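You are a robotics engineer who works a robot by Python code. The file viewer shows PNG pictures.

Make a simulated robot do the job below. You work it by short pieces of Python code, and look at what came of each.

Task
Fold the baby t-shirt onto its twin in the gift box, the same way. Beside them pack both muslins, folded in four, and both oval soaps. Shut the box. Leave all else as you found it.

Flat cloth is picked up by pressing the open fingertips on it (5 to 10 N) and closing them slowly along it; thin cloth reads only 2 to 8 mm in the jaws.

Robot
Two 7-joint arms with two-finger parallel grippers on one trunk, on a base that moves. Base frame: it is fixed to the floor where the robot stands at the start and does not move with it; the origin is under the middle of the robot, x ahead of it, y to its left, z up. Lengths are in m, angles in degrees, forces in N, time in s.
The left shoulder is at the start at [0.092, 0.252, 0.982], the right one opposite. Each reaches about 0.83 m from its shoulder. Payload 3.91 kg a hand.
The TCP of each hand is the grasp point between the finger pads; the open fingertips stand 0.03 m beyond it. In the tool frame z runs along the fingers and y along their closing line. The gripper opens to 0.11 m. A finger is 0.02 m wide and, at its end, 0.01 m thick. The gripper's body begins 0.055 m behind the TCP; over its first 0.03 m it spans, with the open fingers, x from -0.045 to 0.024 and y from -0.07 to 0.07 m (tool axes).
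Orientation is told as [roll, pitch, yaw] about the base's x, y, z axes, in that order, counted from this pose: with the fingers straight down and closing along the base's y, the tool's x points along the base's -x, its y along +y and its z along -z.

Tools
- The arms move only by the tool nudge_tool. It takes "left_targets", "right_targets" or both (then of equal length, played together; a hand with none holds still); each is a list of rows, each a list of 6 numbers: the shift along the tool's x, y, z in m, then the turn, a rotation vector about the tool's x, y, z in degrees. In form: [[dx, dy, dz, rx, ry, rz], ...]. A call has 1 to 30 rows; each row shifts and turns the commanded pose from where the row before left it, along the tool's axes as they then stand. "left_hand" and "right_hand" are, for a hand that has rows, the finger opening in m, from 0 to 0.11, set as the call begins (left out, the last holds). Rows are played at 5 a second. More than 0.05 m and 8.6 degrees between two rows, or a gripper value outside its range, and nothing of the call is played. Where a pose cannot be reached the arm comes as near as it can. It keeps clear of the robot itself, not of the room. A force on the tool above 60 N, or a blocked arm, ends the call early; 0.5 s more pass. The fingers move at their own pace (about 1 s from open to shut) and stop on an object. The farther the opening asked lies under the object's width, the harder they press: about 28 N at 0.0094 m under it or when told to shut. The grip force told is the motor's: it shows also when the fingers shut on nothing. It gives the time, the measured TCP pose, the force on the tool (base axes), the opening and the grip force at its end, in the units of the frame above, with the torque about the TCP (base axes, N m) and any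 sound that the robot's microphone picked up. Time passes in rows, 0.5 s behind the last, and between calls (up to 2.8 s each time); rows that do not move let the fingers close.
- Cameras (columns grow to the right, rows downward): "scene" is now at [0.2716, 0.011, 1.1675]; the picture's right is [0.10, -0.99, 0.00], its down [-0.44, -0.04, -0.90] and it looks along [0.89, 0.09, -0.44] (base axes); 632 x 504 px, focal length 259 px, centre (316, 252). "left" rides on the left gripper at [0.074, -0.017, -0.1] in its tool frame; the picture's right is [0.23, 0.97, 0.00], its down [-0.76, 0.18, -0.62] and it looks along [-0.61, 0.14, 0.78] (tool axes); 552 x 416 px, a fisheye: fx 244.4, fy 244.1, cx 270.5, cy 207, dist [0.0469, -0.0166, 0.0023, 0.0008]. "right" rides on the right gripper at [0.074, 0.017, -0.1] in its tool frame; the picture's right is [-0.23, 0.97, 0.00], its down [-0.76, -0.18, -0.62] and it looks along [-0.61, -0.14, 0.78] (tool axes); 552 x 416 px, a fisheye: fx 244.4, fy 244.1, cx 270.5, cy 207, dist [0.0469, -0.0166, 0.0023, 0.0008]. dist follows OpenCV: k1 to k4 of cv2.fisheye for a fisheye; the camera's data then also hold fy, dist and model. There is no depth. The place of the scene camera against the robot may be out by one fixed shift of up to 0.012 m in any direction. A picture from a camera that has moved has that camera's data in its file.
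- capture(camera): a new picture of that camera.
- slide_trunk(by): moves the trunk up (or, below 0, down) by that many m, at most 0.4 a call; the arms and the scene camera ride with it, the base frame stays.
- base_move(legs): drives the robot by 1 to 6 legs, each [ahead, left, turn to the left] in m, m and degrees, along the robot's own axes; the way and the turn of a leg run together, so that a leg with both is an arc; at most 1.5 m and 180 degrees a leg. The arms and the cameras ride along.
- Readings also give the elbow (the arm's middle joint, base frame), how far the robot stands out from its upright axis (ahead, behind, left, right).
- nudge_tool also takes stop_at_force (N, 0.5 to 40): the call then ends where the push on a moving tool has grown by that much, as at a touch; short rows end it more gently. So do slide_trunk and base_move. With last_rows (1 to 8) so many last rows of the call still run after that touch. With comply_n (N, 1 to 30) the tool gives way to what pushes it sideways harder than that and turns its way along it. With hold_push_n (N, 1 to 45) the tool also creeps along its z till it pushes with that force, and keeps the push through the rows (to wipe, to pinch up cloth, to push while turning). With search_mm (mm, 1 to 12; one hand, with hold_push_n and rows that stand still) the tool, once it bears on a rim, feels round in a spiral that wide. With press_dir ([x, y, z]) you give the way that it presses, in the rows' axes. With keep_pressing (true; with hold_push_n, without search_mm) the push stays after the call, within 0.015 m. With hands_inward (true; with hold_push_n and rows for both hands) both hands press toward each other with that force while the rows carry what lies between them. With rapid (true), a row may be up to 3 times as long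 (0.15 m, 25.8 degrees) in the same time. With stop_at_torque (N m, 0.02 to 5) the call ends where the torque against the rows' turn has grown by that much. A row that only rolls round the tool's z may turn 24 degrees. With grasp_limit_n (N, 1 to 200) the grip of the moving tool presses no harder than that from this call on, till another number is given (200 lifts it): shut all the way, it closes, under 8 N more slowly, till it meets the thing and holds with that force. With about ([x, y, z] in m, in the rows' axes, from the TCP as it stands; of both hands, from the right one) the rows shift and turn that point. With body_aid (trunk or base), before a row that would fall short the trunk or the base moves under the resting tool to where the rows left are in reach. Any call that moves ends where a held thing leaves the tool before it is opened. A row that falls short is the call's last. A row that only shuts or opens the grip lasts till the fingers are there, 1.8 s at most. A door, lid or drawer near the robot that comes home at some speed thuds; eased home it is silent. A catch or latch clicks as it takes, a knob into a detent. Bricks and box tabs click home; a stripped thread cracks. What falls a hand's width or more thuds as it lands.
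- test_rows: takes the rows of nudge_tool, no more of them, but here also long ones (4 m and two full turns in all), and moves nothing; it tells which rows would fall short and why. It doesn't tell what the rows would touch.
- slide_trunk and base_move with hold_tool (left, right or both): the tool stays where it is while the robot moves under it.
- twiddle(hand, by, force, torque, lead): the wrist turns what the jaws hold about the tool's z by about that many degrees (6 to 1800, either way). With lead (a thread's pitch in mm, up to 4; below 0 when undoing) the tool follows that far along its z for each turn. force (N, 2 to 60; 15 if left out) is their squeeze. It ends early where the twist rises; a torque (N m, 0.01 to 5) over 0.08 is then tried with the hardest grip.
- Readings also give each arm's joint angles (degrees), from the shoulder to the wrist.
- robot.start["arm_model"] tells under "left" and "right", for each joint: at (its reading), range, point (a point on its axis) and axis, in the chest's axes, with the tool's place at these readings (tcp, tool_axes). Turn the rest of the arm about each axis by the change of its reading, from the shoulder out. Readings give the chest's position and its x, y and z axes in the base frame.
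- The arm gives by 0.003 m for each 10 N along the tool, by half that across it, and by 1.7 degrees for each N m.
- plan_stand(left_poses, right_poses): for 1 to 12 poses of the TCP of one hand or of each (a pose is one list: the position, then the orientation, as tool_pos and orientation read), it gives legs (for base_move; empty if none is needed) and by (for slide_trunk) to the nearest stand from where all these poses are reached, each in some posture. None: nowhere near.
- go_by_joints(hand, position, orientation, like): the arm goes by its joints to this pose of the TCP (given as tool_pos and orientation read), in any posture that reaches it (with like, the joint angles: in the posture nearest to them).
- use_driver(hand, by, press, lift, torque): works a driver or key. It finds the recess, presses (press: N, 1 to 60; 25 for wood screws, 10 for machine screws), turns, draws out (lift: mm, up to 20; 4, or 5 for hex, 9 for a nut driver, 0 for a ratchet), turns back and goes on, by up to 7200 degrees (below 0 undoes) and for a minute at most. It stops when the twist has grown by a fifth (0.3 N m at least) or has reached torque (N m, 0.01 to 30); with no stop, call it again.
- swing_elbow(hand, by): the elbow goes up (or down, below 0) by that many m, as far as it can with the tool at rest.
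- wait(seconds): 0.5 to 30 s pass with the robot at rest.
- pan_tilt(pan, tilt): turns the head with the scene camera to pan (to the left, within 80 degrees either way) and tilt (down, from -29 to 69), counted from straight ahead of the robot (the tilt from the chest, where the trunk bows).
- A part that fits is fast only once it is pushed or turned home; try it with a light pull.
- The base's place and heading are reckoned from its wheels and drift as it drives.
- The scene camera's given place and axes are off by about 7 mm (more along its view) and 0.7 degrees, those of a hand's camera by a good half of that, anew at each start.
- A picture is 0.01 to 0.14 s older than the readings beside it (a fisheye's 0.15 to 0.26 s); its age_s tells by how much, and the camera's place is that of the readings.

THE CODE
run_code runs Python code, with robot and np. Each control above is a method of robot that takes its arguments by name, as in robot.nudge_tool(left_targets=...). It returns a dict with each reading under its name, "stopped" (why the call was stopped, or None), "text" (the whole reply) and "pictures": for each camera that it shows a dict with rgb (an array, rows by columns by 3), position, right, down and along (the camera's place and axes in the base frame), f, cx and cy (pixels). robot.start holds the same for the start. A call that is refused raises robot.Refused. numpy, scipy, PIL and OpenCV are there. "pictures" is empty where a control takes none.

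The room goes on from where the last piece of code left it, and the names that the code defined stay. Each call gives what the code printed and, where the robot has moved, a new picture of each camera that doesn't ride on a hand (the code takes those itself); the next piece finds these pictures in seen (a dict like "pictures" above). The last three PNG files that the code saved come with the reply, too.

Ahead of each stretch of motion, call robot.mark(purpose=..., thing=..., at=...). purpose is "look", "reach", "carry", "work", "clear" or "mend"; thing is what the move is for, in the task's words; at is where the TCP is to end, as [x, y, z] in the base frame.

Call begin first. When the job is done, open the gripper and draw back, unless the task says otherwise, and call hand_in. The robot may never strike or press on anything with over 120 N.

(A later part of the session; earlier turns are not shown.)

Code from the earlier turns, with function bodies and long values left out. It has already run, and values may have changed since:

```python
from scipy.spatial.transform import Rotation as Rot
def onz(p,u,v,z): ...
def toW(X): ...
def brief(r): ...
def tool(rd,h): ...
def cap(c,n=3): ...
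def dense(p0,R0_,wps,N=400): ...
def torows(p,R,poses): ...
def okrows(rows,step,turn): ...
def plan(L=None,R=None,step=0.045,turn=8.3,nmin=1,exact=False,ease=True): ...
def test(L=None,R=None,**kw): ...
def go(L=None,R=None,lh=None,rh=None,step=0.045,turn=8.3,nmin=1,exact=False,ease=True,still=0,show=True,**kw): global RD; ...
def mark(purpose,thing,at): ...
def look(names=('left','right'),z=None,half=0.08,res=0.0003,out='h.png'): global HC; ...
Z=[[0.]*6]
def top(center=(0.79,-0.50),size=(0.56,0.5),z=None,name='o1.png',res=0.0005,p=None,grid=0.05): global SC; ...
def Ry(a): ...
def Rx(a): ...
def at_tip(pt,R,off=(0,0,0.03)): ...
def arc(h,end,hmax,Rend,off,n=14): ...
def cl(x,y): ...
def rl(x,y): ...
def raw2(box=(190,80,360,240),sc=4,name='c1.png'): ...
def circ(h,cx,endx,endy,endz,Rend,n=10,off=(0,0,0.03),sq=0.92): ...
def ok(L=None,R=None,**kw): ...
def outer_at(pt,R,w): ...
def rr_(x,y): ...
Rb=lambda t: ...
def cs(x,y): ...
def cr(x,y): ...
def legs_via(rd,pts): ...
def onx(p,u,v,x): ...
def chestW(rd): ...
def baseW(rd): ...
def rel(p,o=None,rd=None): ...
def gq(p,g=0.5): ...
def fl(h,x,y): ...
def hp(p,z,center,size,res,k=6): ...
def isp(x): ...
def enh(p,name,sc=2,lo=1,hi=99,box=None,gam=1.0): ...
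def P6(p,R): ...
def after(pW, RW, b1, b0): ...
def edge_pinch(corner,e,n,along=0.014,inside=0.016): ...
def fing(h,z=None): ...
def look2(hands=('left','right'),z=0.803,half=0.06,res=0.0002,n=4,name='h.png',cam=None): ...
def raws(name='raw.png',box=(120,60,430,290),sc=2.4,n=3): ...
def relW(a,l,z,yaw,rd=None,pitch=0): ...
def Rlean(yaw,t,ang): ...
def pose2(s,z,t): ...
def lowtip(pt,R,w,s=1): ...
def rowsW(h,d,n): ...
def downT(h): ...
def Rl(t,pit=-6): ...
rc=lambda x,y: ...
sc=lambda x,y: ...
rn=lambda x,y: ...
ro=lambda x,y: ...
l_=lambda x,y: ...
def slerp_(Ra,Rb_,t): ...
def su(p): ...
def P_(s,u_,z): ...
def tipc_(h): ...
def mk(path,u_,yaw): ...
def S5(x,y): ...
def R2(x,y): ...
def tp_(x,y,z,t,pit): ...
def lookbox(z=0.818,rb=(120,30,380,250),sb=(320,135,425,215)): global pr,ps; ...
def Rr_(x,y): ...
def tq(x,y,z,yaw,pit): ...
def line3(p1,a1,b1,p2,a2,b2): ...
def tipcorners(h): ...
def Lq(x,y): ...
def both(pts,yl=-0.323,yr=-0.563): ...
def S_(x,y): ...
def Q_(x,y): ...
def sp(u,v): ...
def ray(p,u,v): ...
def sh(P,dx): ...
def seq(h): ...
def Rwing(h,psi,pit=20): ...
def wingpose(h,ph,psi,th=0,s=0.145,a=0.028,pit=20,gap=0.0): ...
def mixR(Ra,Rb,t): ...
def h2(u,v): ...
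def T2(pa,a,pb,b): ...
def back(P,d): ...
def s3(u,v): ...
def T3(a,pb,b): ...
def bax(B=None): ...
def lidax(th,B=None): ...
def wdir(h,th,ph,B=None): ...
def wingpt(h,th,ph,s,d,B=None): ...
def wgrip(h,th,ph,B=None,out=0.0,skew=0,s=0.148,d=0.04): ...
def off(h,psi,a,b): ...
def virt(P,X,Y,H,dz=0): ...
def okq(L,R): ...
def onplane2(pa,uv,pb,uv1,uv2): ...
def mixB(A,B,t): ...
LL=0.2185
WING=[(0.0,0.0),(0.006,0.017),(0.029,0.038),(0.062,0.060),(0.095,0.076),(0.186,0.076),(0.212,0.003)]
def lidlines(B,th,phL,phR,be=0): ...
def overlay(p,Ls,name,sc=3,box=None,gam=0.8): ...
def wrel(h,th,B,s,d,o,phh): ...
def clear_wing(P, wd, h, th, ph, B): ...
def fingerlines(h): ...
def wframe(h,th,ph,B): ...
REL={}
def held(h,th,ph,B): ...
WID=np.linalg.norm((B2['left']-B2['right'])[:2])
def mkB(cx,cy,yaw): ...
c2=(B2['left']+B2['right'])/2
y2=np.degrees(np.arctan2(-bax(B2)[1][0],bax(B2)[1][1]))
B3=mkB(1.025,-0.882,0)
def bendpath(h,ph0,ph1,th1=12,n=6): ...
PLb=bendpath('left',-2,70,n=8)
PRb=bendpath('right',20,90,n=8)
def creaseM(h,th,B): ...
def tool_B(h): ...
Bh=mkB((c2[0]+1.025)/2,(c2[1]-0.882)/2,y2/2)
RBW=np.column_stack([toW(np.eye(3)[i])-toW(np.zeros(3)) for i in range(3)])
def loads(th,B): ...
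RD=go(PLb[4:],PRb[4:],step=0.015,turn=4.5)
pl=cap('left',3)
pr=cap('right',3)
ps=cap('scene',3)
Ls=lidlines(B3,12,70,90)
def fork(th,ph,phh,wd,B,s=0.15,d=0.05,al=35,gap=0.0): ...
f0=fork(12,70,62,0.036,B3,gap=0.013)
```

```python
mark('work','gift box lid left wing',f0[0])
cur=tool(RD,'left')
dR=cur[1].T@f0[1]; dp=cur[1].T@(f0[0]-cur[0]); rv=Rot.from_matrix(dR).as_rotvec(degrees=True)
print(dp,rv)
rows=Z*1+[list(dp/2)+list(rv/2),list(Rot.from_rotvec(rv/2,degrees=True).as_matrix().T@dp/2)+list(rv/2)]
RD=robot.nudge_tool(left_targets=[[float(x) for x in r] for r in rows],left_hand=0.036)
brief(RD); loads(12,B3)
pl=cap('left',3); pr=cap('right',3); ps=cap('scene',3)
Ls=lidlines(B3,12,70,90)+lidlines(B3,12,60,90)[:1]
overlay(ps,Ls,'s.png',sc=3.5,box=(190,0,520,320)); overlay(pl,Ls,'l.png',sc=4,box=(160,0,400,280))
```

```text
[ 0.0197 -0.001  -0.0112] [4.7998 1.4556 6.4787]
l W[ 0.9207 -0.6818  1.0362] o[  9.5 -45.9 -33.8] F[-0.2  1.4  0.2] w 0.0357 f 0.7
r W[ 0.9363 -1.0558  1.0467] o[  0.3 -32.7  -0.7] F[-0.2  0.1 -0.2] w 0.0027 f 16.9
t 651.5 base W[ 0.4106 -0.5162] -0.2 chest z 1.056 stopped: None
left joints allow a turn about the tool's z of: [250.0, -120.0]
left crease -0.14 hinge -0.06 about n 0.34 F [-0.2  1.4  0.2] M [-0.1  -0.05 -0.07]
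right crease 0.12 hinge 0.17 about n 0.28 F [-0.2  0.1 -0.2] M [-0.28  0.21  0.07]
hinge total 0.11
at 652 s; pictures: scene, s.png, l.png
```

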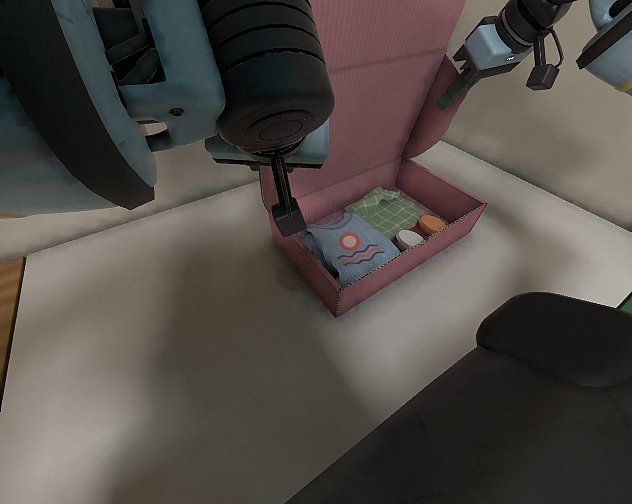

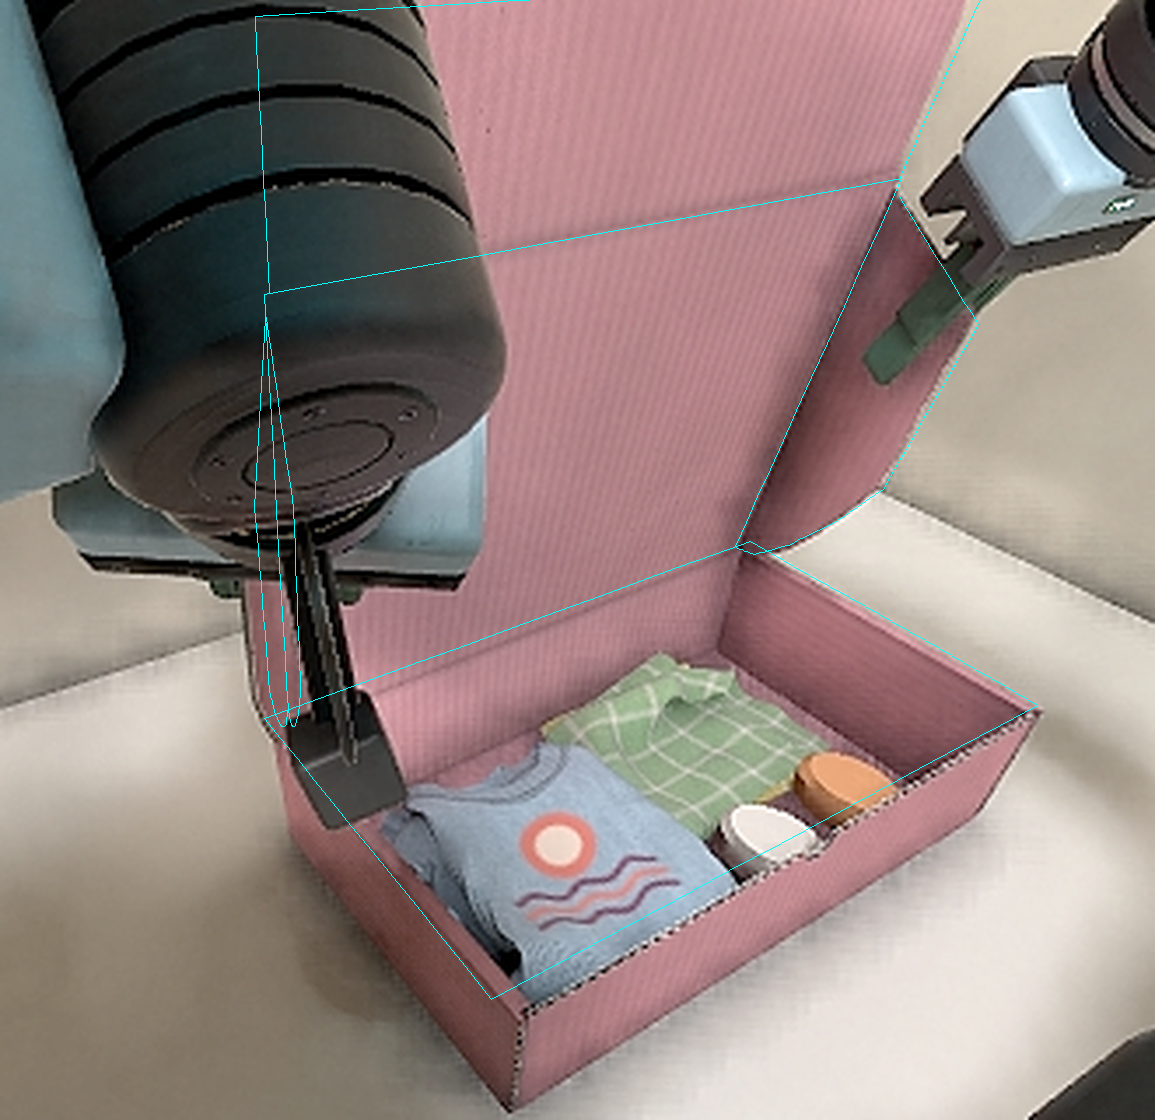

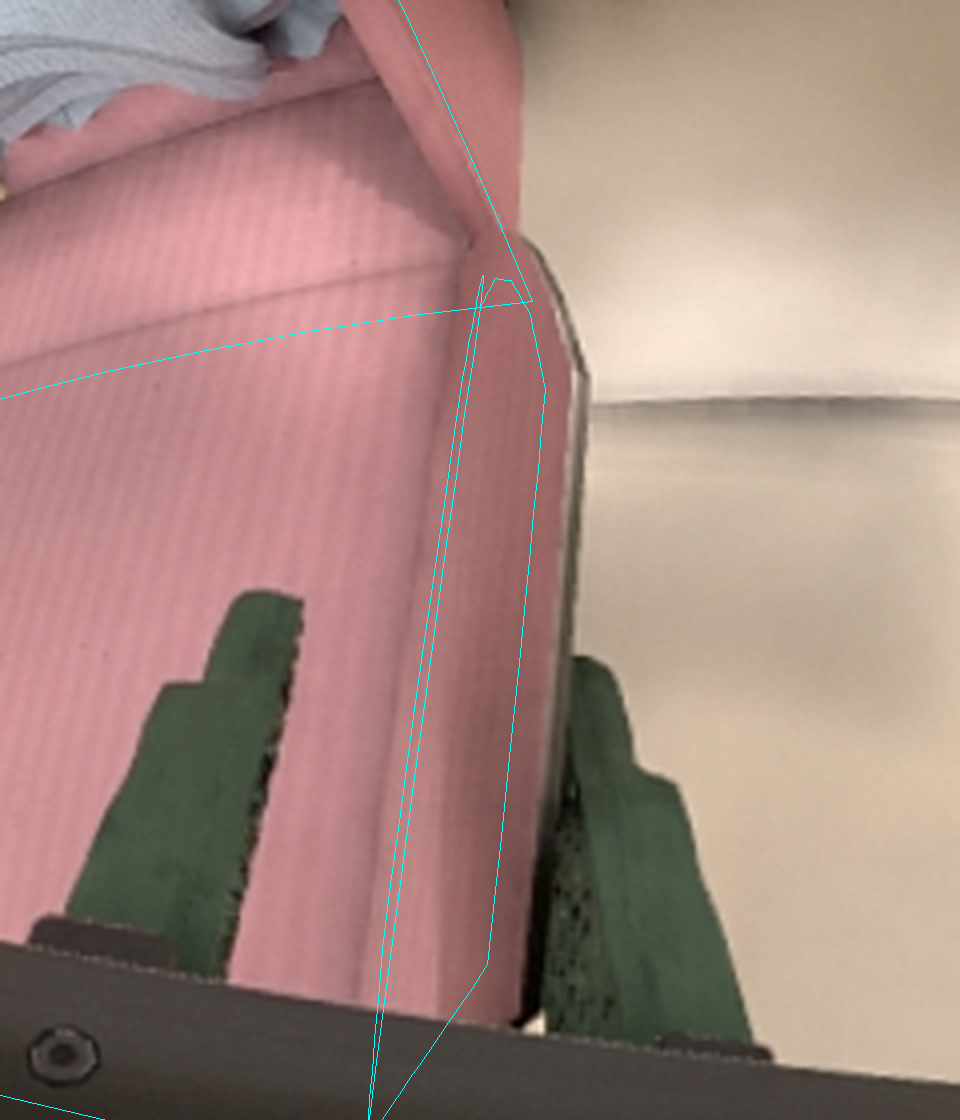

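```python
def c4(u,v,x0=160,y0=0,sc=4): return (x0+u/sc-0.5,y0+v/sc-0.5)
print(np.round(onz(pl,*c4(460,262),0.888),4),np.round(onz(pl,*c4(519,250),0.888),4))
print('FL',np.round(onz(ps,*c4(524,1013,190,0,3.5),0.886),4),'was model',np.round(onz(ps,*c4(484,991,190,0,3.5),0.886),4))
B4={'left':np.array([1.012,-0.7095,0.888]),'right':B3['right'].copy()}
Ls=lidlines(B4,12,50,90)
overlay(ps,Ls,'s.png',sc=3.5,box=(190,0,520,320)); overlay(pl,Ls,'l.png',sc=4,box=(160,0,400,280)); overlay(pr,Ls,'r.png',sc=4,box=(200,0,440,280))
```

```text
[ 1.004  -0.7086  0.888 ] [ 1.0022 -0.6927  0.888 ]
FL [ 0.7891 -0.7028  0.886 ] was model [ 0.8073 -0.695   0.886 ]
at 652 s; pictures: s.png, l.png, r.png
```

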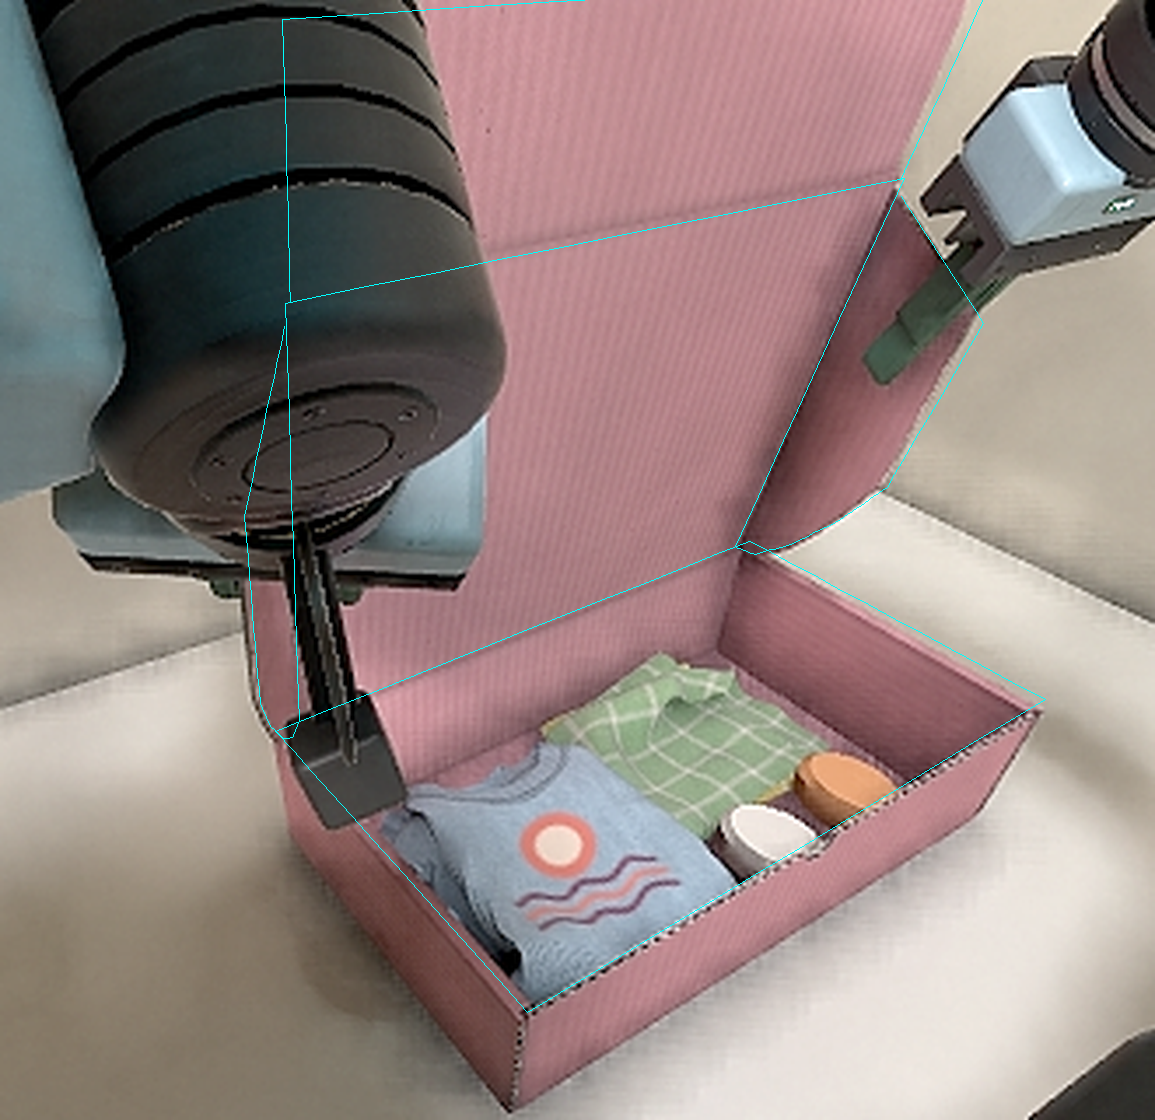

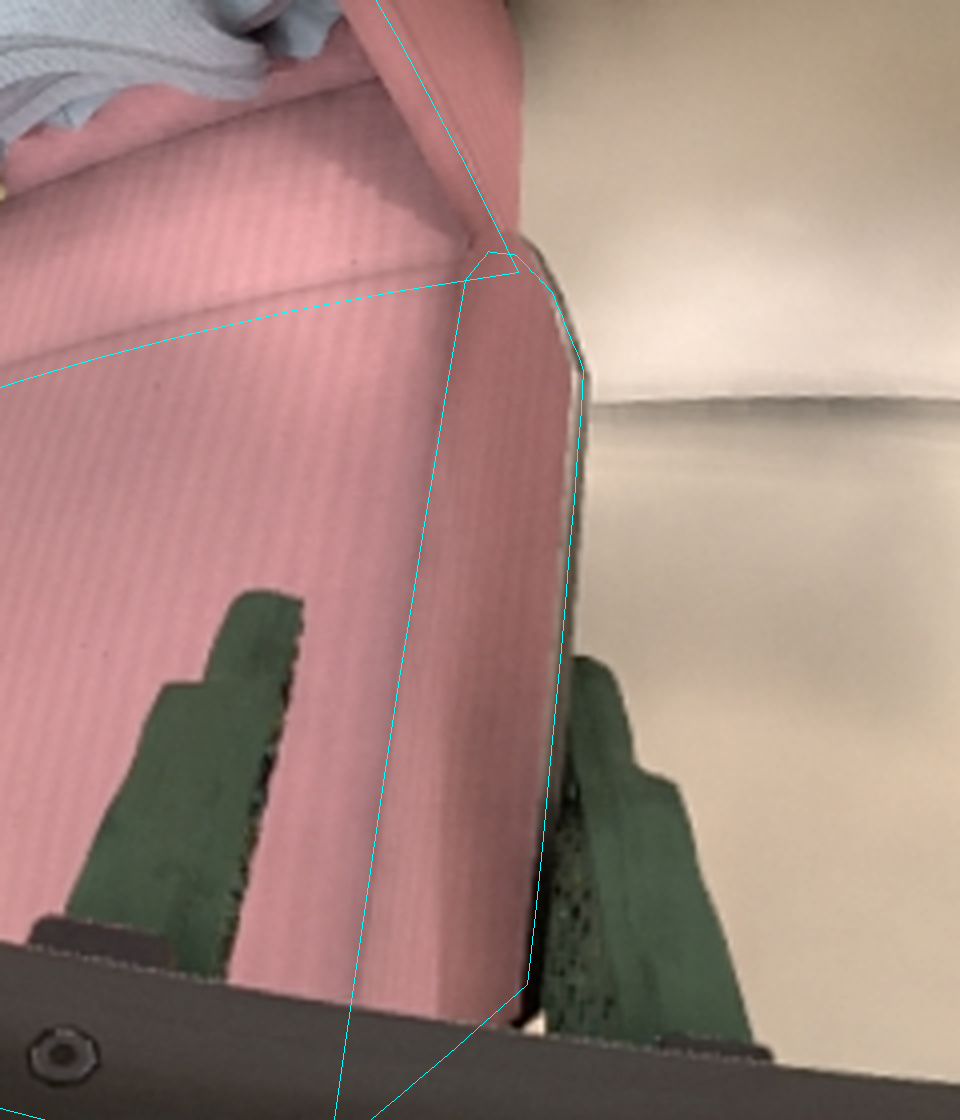

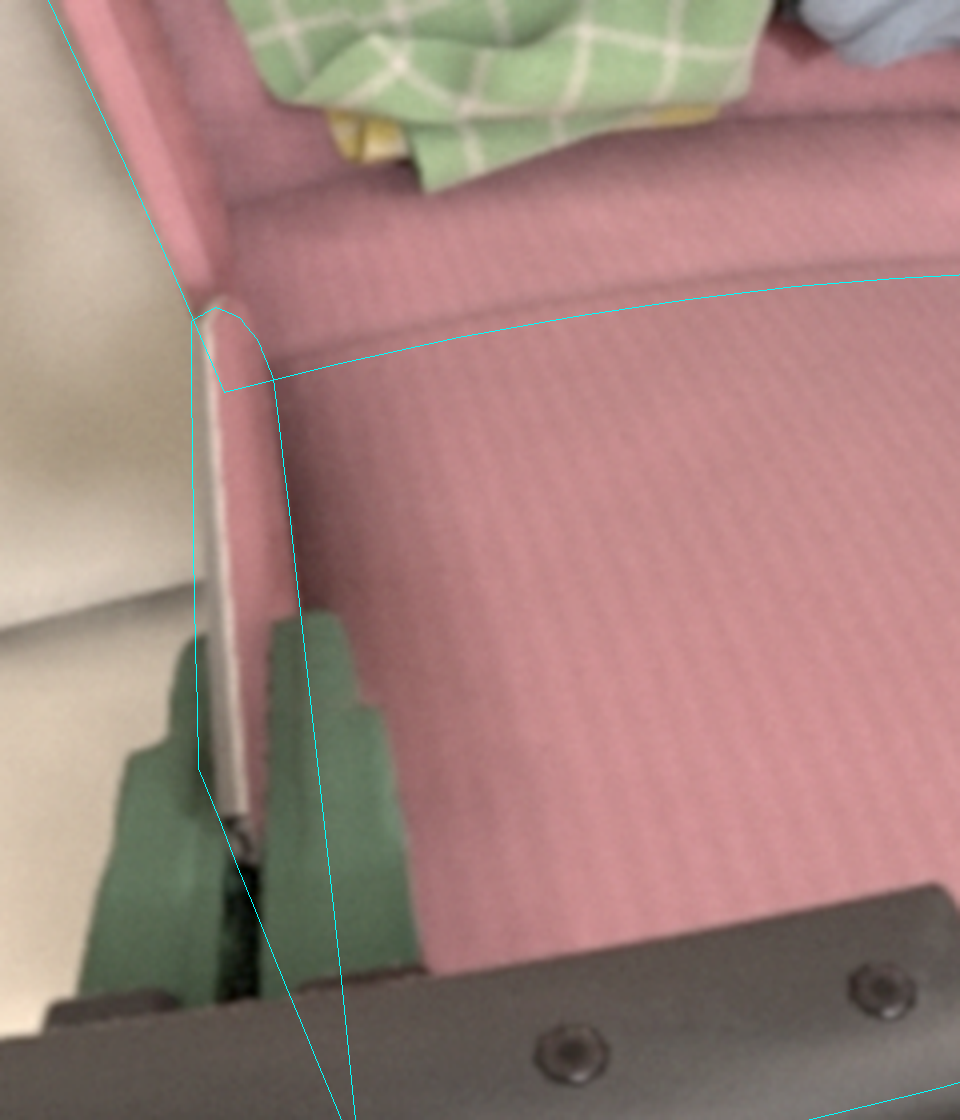

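```python
B4={'left':np.array([1.006,-0.7095,0.888]),'right':np.array([1.021,-1.055,0.886])}
TH4=10.7
p,R=tool(RD,'left'); Pc=p+R@np.array([-0.009,0.018,0.029]); u,n=lidax(TH4,B4); v=Pc-B4['left']
s_c=v@u; d_c=np.hypot(v@n,v@bax(B4)[1]); ph_c=np.degrees(np.arctan2(v@n,v@bax(B4)[1])); print(s_c,d_c,ph_c)
wv=R[:,0]*np.cos(np.radians(35))-R[:,2]*np.sin(np.radians(35)); print('phh',np.degrees(np.arctan2(wv@n,wv@bax(B4)[1])))
B5={'left':np.array([1.011,-0.7095,0.888]),'right':B4['right']}
P=[fork(TH4,ph_c+(90-ph_c)*t,59,0.036,mixB(B4,B5,t),s=s_c,d=d_c+0.003*t) for t in (0.25,0.5,0.75,1)]
print([np.round(q[0]-p,4) for q in P],ok(P,None))
```

```text
0.14387876993343146 0.0427100950491919 35.02516138632615
phh 59.881629350489014
[array([-0.0051, -0.0047,  0.    ]), array([-0.0102, -0.0126, -0.0012]), array([-0.0132, -0.022 , -0.0021]), array([-0.014 , -0.0323, -0.0026])] True
at 652 s; pictures: scene
```

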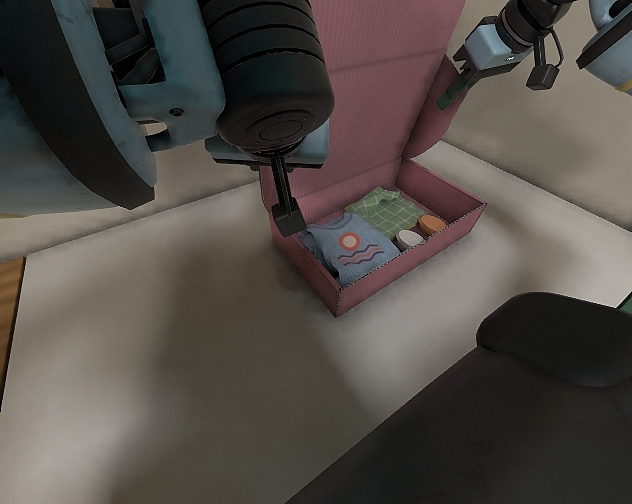

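```python
P=[fork(TH4,ph,59,0.036,mixB(B4,B5,t),s=s_c,d=dd) for ph,t,dd in ((50,0.2,0.0405),(62,0.45,0.0405),(76,0.75,0.0405),(90,1,0.0405))]
assert ok(P,None)
mark('work','gift box lid left wing',P[-1][0])
RD=go(P,None,step=0.007,turn=4)
loads(TH4,B5)
pl=cap('left',3); pr=cap('right',3); ps=cap('scene',3)
Ls=lidlines(B5,TH4,90,92)
overlay(ps,Ls,'s.png',sc=3.5,box=(190,0,520,320)); overlay(pl,Ls,'l.png',sc=4,box=(130,0,370,280)); overlay(pr,Ls,'r.png',sc=4,box=(200,0,440,280))
```

```text
l W[ 0.911  -0.714   1.0349] o[  8.2 -43.7 -34.1] F[-0.7  4.3 -0.1] w 0.0363 f 1.6
r W[ 0.9362 -1.0571  1.0468] o[  0.3 -32.7  -1.2] F[ 0.2 -3.5  0.5] w 0.0027 f 17.0
t 654.0 base W[ 0.4106 -0.5162] -0.2 chest z 1.057 stopped: None
left joints allow a turn about the tool's z of: [0.0, -60.0]
left crease -0.22 hinge -0.14 about n 0.73 F [-0.7  4.3 -0.1] M [-0.04 -0.05  0.08]
right crease 0.09 hinge 0.31 about n -0.25 F [ 0.2 -3.5  0.5] M [-0.35  0.24 -0.17]
hinge total 0.16
at 654 s; pictures: scene, s.png, l.png, r.png
```

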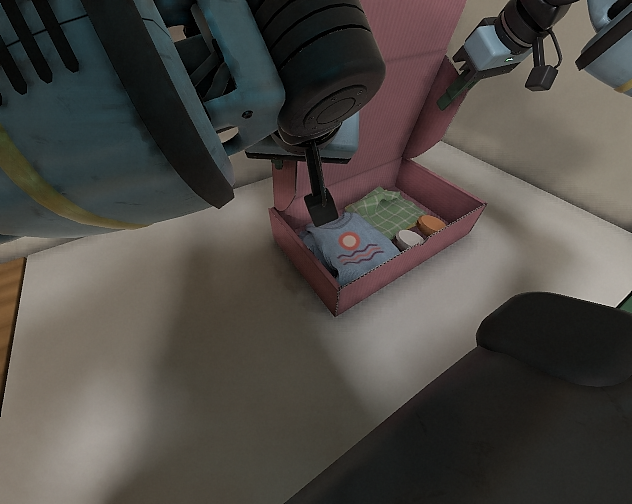

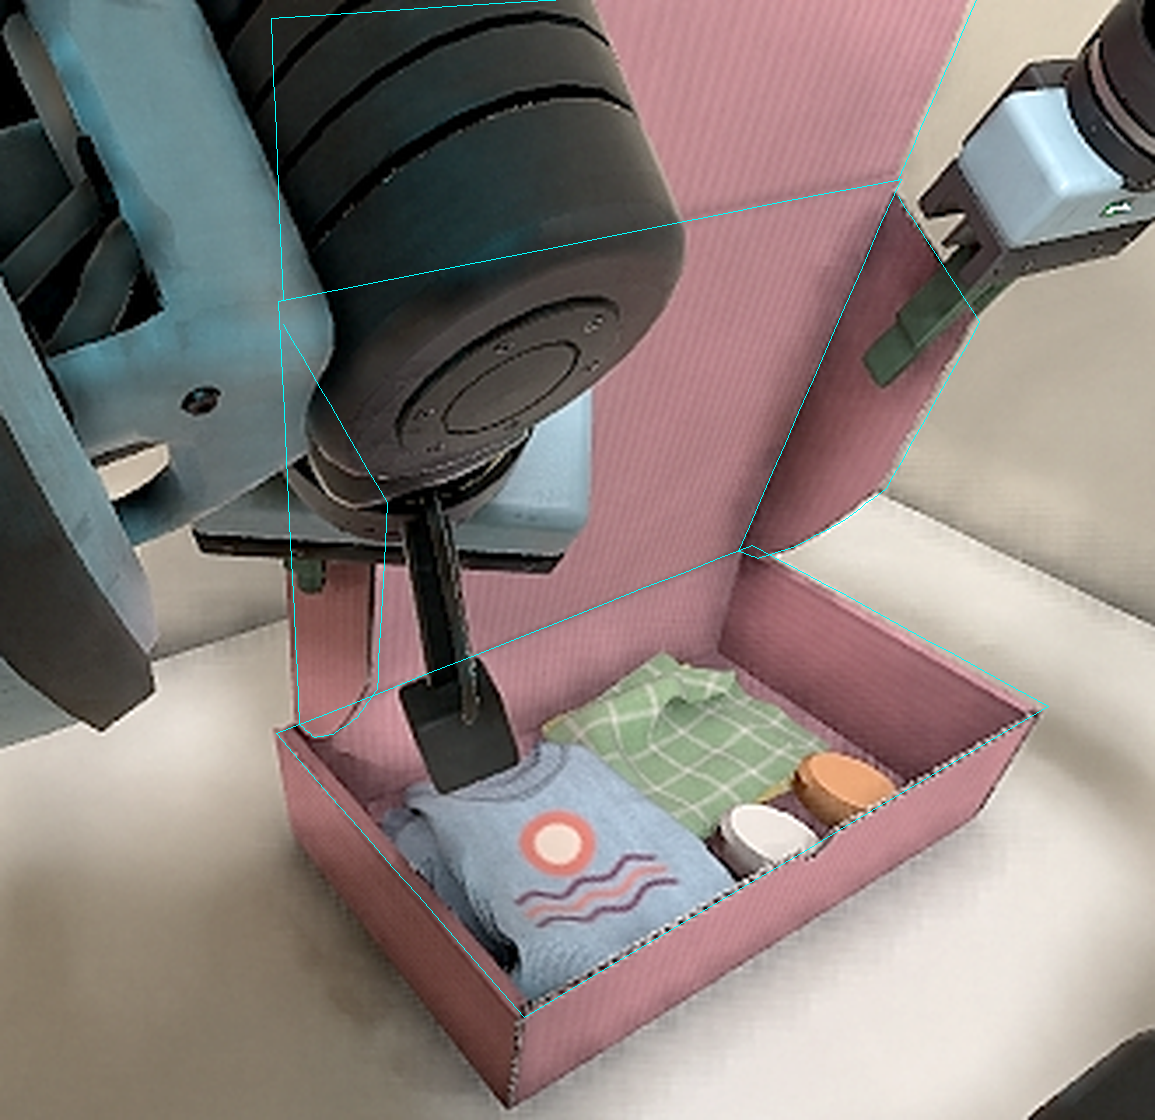

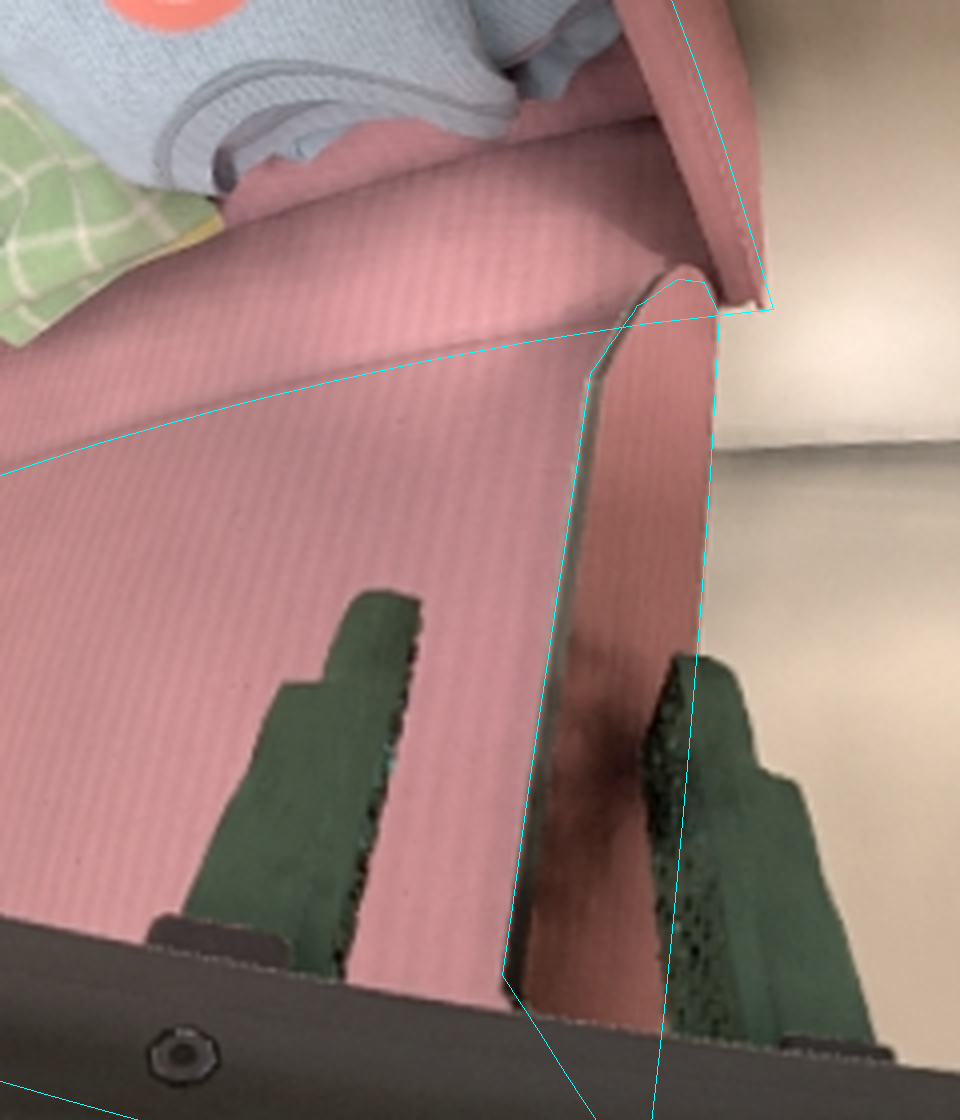

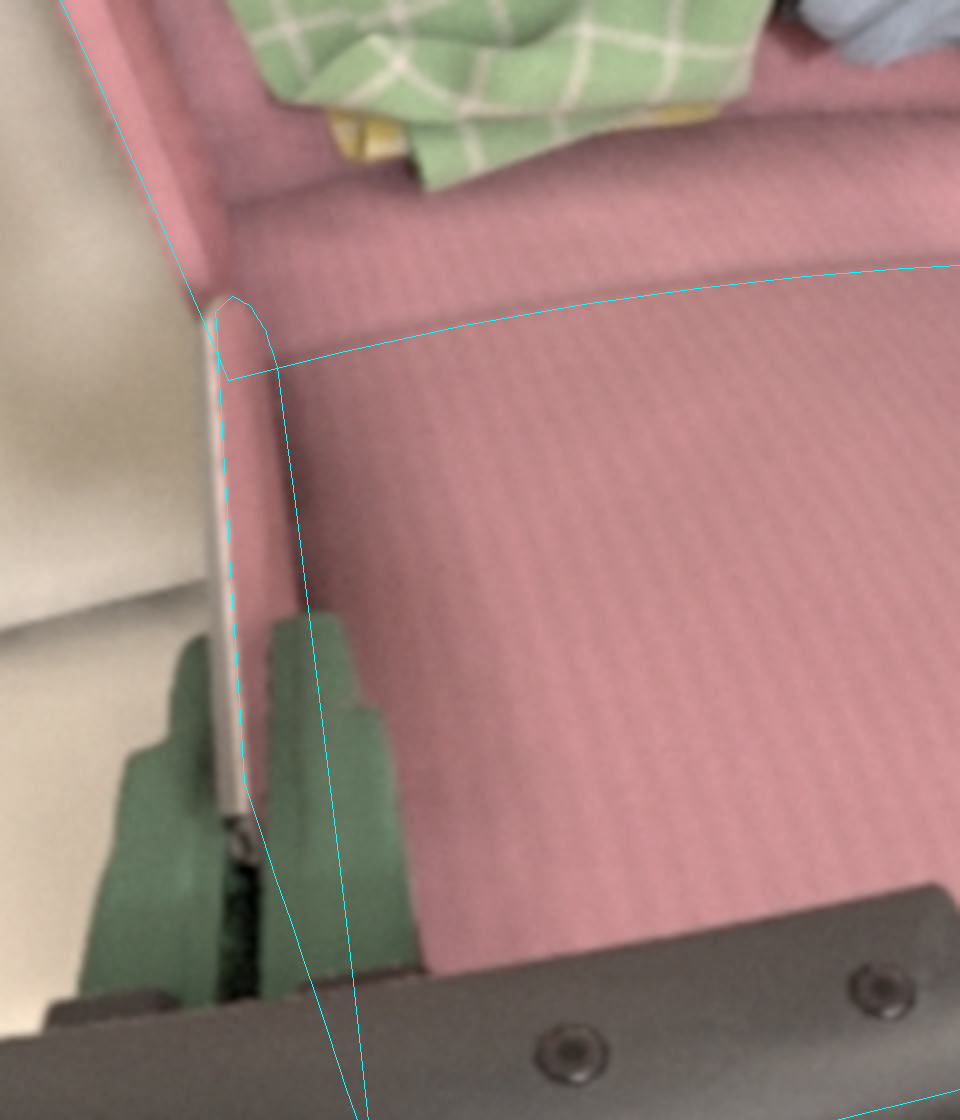

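```python
o,M=wframe('right',TH4,91,B5); p,R=tool(RD,'right'); REL['right']=(M.T@(p-o),M.T@R); print(np.round(REL['right'][0],4))
def tiltP(ths):
    return ([fork(th,91.5,59-9*min(1,(th-TH4)/25),0.036,B5,s=s_c,d=0.0405) for th in ths],[held('right',th,91,B5) for th in ths])
print(ok(*tiltP([15,20,25,30,36,42,48,54,58])))
PLt,PRt=tiltP([15,20,25,30,34])
assert ok(PLt,PRt)
mark('work','gift box lid',PRt[-1][0])
RD=go(PLt,PRt,step=0.012,turn=3.5)
loads(34,B5)
pl=cap('left',3); pr=cap('right',3); ps=cap('scene',3)
Ls=lidlines(B5,34,90,91)
overlay(ps,Ls,'s.png',sc=3.5,box=(190,0,520,320)); enh(pl,'l.png',sc=4,box=(130,0,370,280)); enh(pr,'r.png',sc=4,box=(170,0,410,280))
```

```text
[0.1737 0.0535 0.0005]
left hand would fall short: row 8 (row 8: the arm would meet the robot's body; short by 0.012 m and 4.0 degrees; another posture of the arm reaches the last pose; with body_aid the robot looks for a place from which the rows are in reach)
False
l W[ 0.8618 -0.7117  0.9834] o[ 39.  -56.4 -66.7] F[-1.2  3.4 -0.3] w 0.0361 f 1.3
r W[ 0.8795 -1.0576  1.0016] o[  2.  -56.7  -2.5] F[ 0.8 -2.5  2.5] w 0.0027 f 17.3
t 656.4 base W[ 0.4107 -0.5163] -0.2 chest z 1.057 stopped: None
left joints allow a turn about the tool's z of: [0.0, -140.0]
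right joints allow a turn about the tool's z of: [150.0, -190.0]
left crease -0.19 hinge -0.17 about n 0.60 F [-1.2  3.4 -0.3] M [-0.07 -0.02  0.02]
right crease 0.10 hinge 0.49 about n 0.07 F [ 0.8 -2.5  2.5] M [-0.41  0.05 -0.31]
hinge total 0.32
at 657 s; pictures: scene, s.png, l.png, r.png
```

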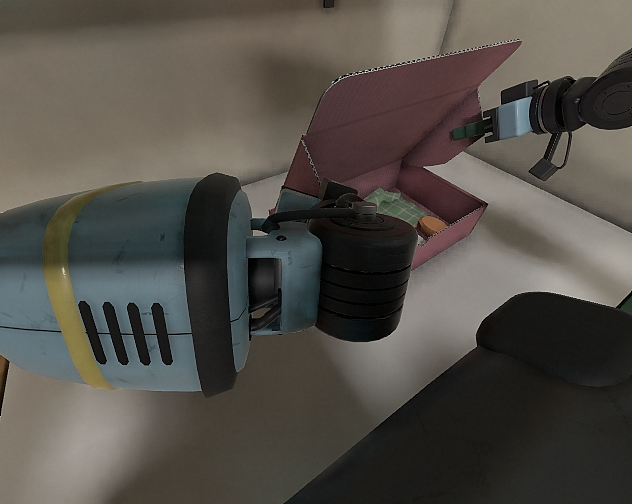

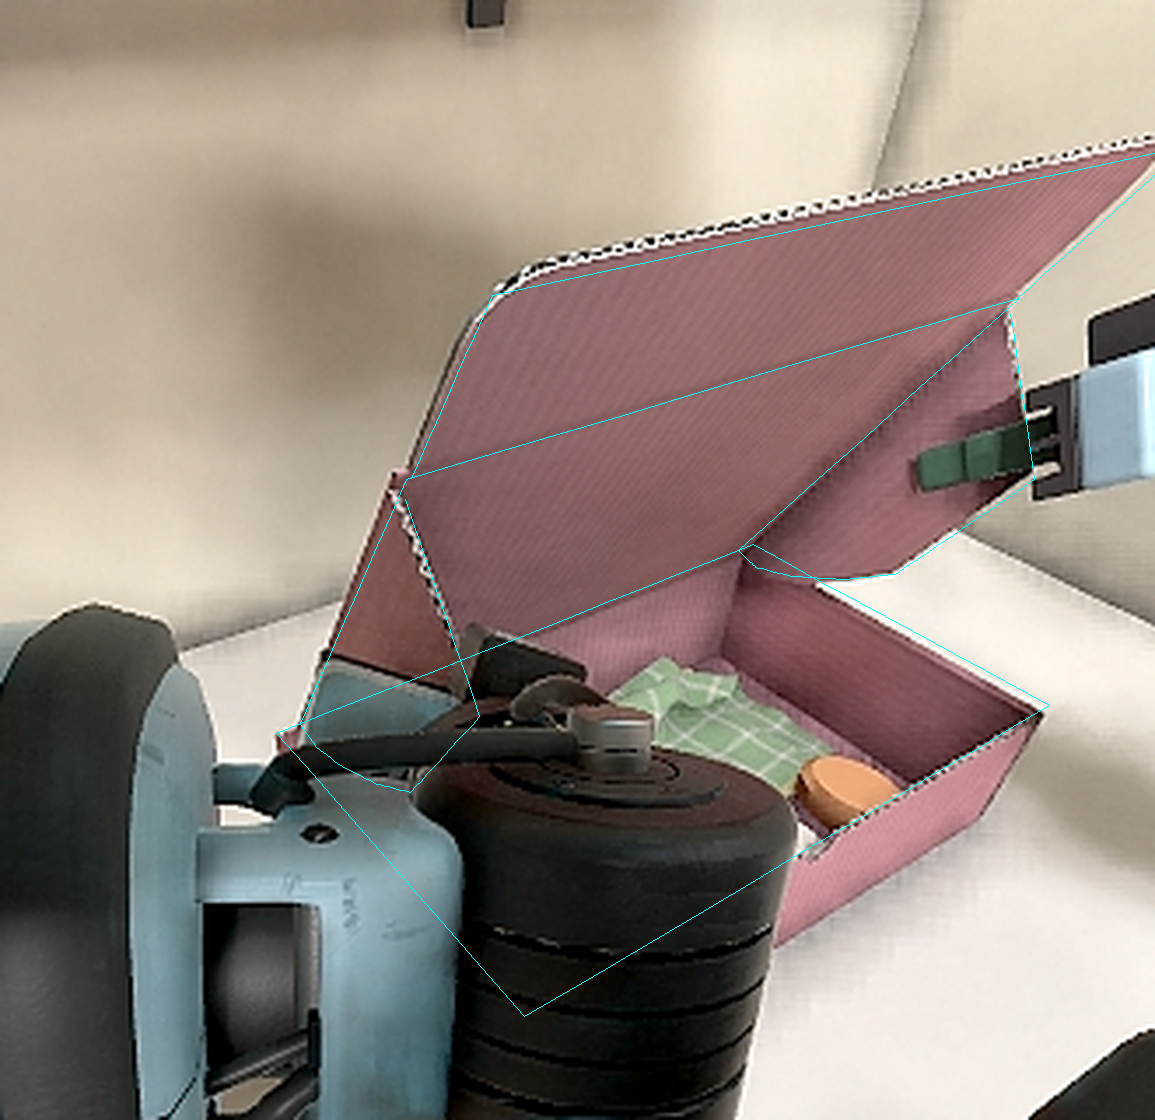

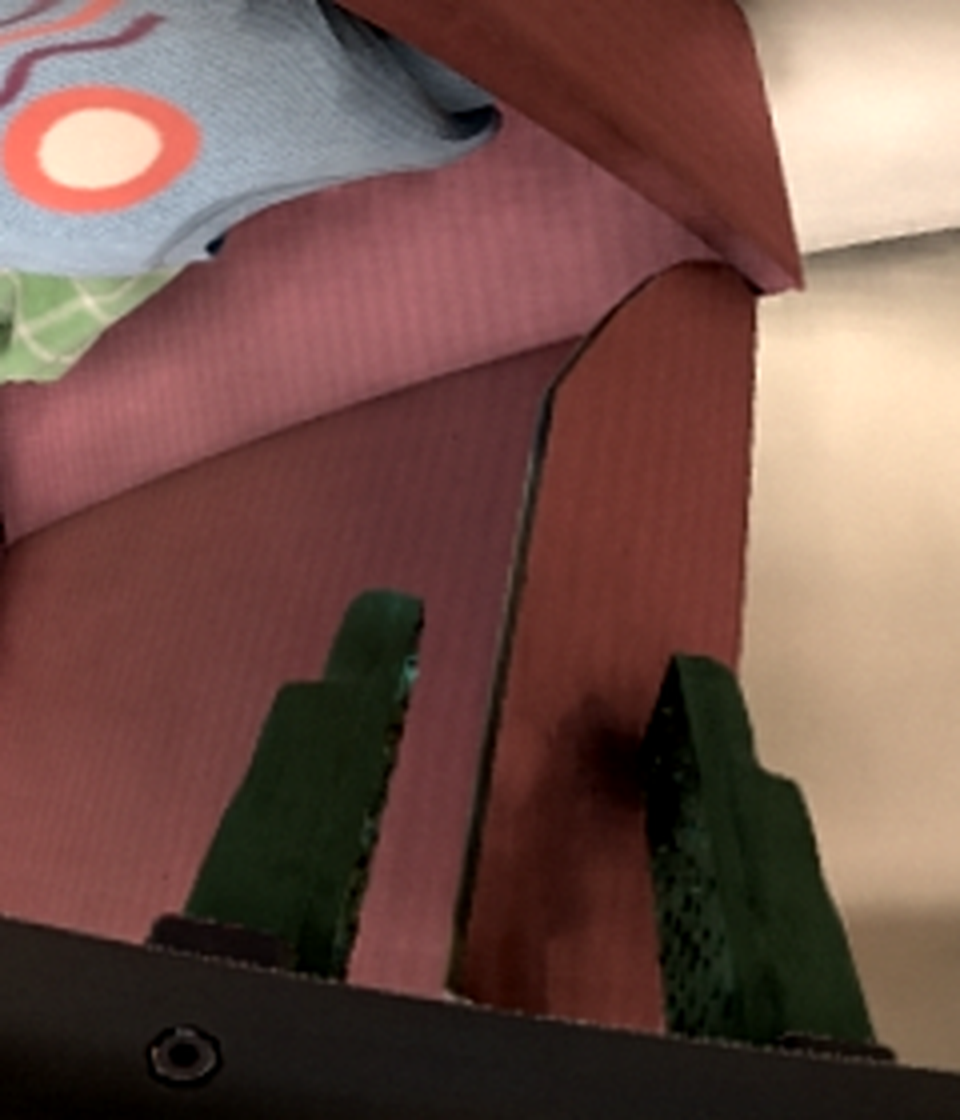

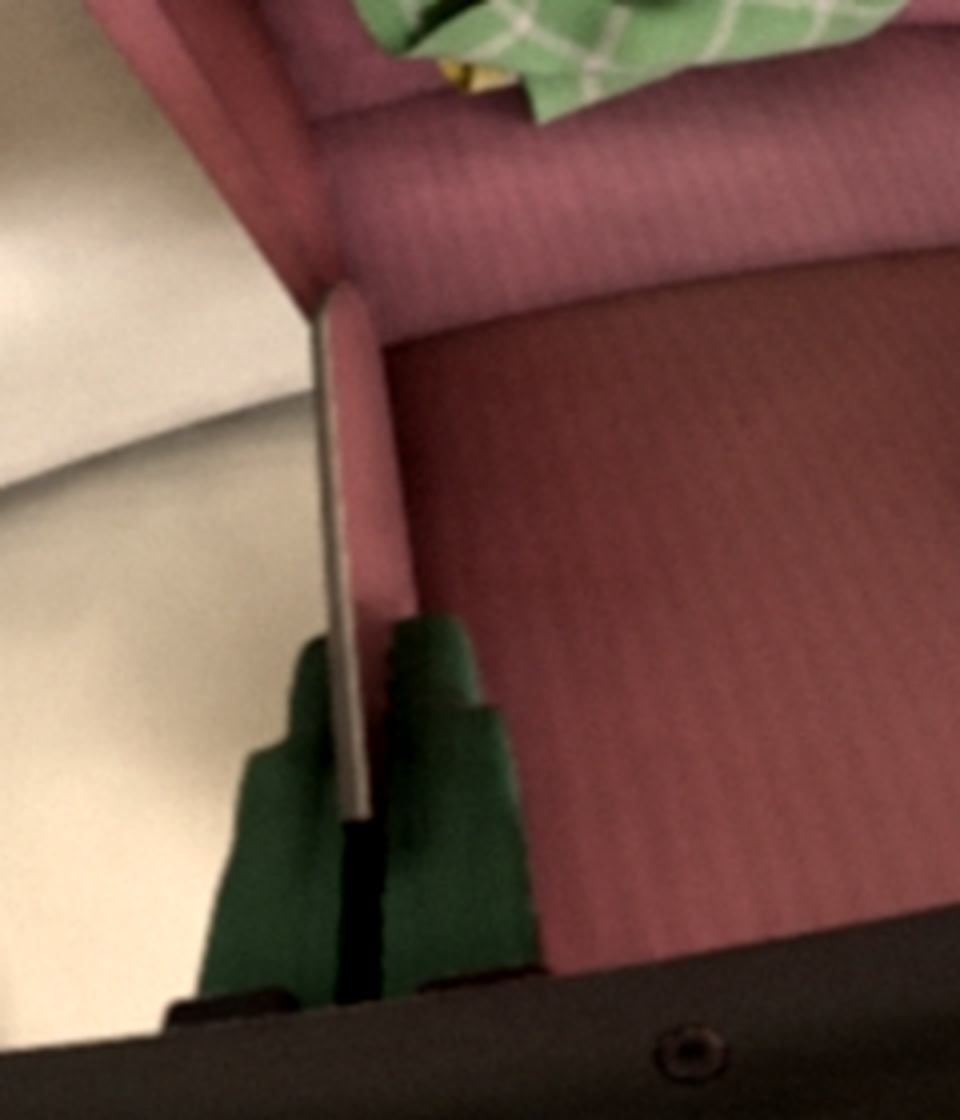

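```python
print('elbows',np.round(toW(np.array(RD['right_elbow'])),3),np.round(toW(np.array(RD['left_elbow'])),3))
DF=0.077
def flapax(th,be,B):
    u,n=lidax(th,B); b=np.radians(be); return np.cos(b)*u+np.sin(b)*n, -np.sin(b)*u+np.cos(b)*n   # along flap, inner normal
def boxpts(B,th,be,phL=87,phR=90,parts='wlfb'):
    ex,ey=bax(B); u,n=lidax(th,B); f,_=flapax(th,be,B); out={}
    ys=np.arange(0,WID+1e-6,0.004)
    sw=np.array(WING)
    for h,ph in (('left',phL),('right',phR)):
        out['wing'+h[0]]=np.array([wingpt(h,th,ph,s,d,B) for s in np.arange(0,0.2125,0.002) for d in np.arange(0,np.interp(s,sw[:,0],sw[:,1])+1e-6,0.002)])
    out['lid']=np.array([B['right']+y*ey+s*u for y in ys for s in np.arange(0,LL+1e-6,0.004)])
    out['flap']=np.array([B['right']+y*ey+LL*u+d*f for y in np.arange(0.002,WID-0.0015,0.002) for d in np.arange(0,DF+1e-6,0.002)])
    w=[]
    for z in np.arange(0,0.084,0.004):
        w+=[B['right']+y*ey-0.222*ex-[0,0,z] for y in np.arange(-0.0145,WID+0.0146,0.004)]
        for y in (-0.0145,-0.0045,WID+0.0045,WID+0.0145): w+=[B['right']+y*ey-x*ex-[0,0,z] for x in np.arange(0,0.223,0.004)]
    out['walls']=np.array(w)
    return out
def handboxes(wd):
    b={}
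    for sg,nm in ((1,'f+'),(-1,'f-')):
        b[nm]=[([-0.01,min(sg*wd/2,sg*(wd/2+0.01)),0.005],[0.01,max(sg*wd/2,sg*(wd/2+0.01)),0.03]),([-0.011,min(sg*wd/2,sg*(wd/2+0.018)),-0.055],[0.011,max(sg*wd/2,sg*(wd/2+0.018)),0.005])]
    b['palm']=[([-0.026,-0.07,-0.135],[0.026,0.07,-0.055]),([-0.047,-0.025,-0.12],[0,0.025,-0.07]),([-0.055,-0.055,-0.245],[0.055,0.055,-0.135])]
    b['cam']=[([0.05,-0.045,-0.15],[0.115,0.045,-0.088])]
    return b
def clr(P,wd,pts):
    res={}
    for nm,bs in handboxes(wd).items():
        best=(9,'')
        for k,X in pts.items():
            q=(X-P[0])@P[1]
            for lo,hi in bs:
                d=np.linalg.norm(np.maximum(0,np.maximum(np.array(lo)-q,q-np.array(hi))),axis=1).min()
                if d<best[0]: best=(d,k)
        zmin=min((P[0]+P[1]@np.array([x,y,z]))[2] for lo,hi in bs for x in (lo[0],hi[0]) for y in (lo[1],hi[1]) for z in (lo[2],hi[2]))
        res[nm]='%.3f %s z%.3f'%(best[0],best[1],zmin)
    return res
def flapgrip(th,be,B,df=0.055,ov=0.02,lead=0):
    ex,ey=bax(B); u,n=lidax(th,B); f,_=flapax(th,be,B); f2,_=flapax(th,be+lead,B)
    z=-ey; x=-f2; R=np.column_stack([x,np.cross(z,x),z])
    return at_tip(B['left']+LL*u+df*f-(0.002+ov)*ey,R)
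PLt,PRt=tiltP([38,42,46,50]); pts=boxpts(B5,50,0)
print(clr(PLt[-1],0.036,pts)); print(clr(PRt[-1],0.003,pts))
K1=fork(50,90,33,0.036,B5,s=0.158,d=0.049,gap=0.005); K2=fork(50,90,12,0.036,B5,s=0.18,d=0.05,gap=0.04,al=45)
preF=flapgrip(50,0,B5,ov=-0.035)
K3=at_tip(np.array([0.82,-0.655,1.0]),mixR(K2[1],preF[1],0.55))
allK=[PLt[-1],K1,K2,K3,preF]
for a,b in zip(allK[:-1],allK[1:]):
    for t in (0.5,1):
        P=(a[0]*(1-t)+b[0]*t,mixR(a[1],b[1],t)); print(np.round(P[0],3),clr(P,0.036,pts))
    print('turn',np.degrees(Rot.from_matrix(a[1].T@b[1]).magnitude()))
roll=[flapgrip(50,0,B5)]+[flapgrip(50+12*b/105,b,B5) for b in (25,50,75,105)]+[flapgrip(71.5,105,B5)]
print(okq(PLt+[K1,K2,K3,preF],None),okq(PLt+[K1,K2,K3,preF]+roll,None))
```

```text
elbows [ 0.421 -1.094  1.042] [ 0.804 -0.357  1.102]
{'f+': '0.000 wingl z0.933', 'f-': '0.016 wingl z0.910', 'palm': '0.024 walls z0.890', 'cam': '0.047 walls z0.835'}
{'f+': '0.001 wingr z0.938', 'f-': '0.000 wingr z0.938', 'palm': '0.035 flap z0.944', 'cam': '0.057 walls z0.873'}
[ 0.833 -0.705  0.94 ] {'f+': '0.001 wingl z0.936', 'f-': '0.013 wingl z0.909', 'palm': '0.031 walls z0.893', 'cam': '0.062 walls z0.845'}
[ 0.826 -0.698  0.942] {'f+': '0.003 wingl z0.938', 'f-': '0.012 wingl z0.909', 'palm': '0.043 walls z0.895', 'cam': '0.079 walls z0.857'}
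turn 16.999999999999996
[ 0.82  -0.675  0.95 ] {'f+': '0.020 wingl z0.947', 'f-': '0.007 wingl z0.914', 'palm': '0.068 walls z0.901', 'cam': '0.111 walls z0.871'}
[ 0.813 -0.651  0.957] {'f+': '0.037 wingl z0.954', 'f-': '0.030 wingl z0.920', 'palm': '0.098 walls z0.908', 'cam': '0.146 walls z0.888'}
turn 23.235263102244208
[ 0.812 -0.639  0.981] {'f+': '0.047 wingl z0.980', 'f-': '0.041 wingl z0.946', 'palm': '0.117 flap z0.927', 'cam': '0.165 walls z0.899'}
[ 0.81  -0.627  1.005] {'f+': '0.060 wingl z1.007', 'f-': '0.060 wingl z0.970', 'palm': '0.135 flap z0.944', 'cam': '0.181 walls z0.911'}
turn 25.570654687232054
[ 0.805 -0.64   1.034] {'f+': '0.047 flap z1.039', 'f-': '0.057 flap z1.000', 'palm': '0.127 flap z0.968', 'cam': '0.168 wingl z0.933'}
[ 0.8   -0.653  1.064] {'f+': '0.040 flap z1.071', 'f-': '0.038 flap z1.029', 'palm': '0.120 flap z0.986', 'cam': '0.148 wingl z0.955'}
turn 20.92144474409896
ok ok
at 657 s; pictures: scene
```

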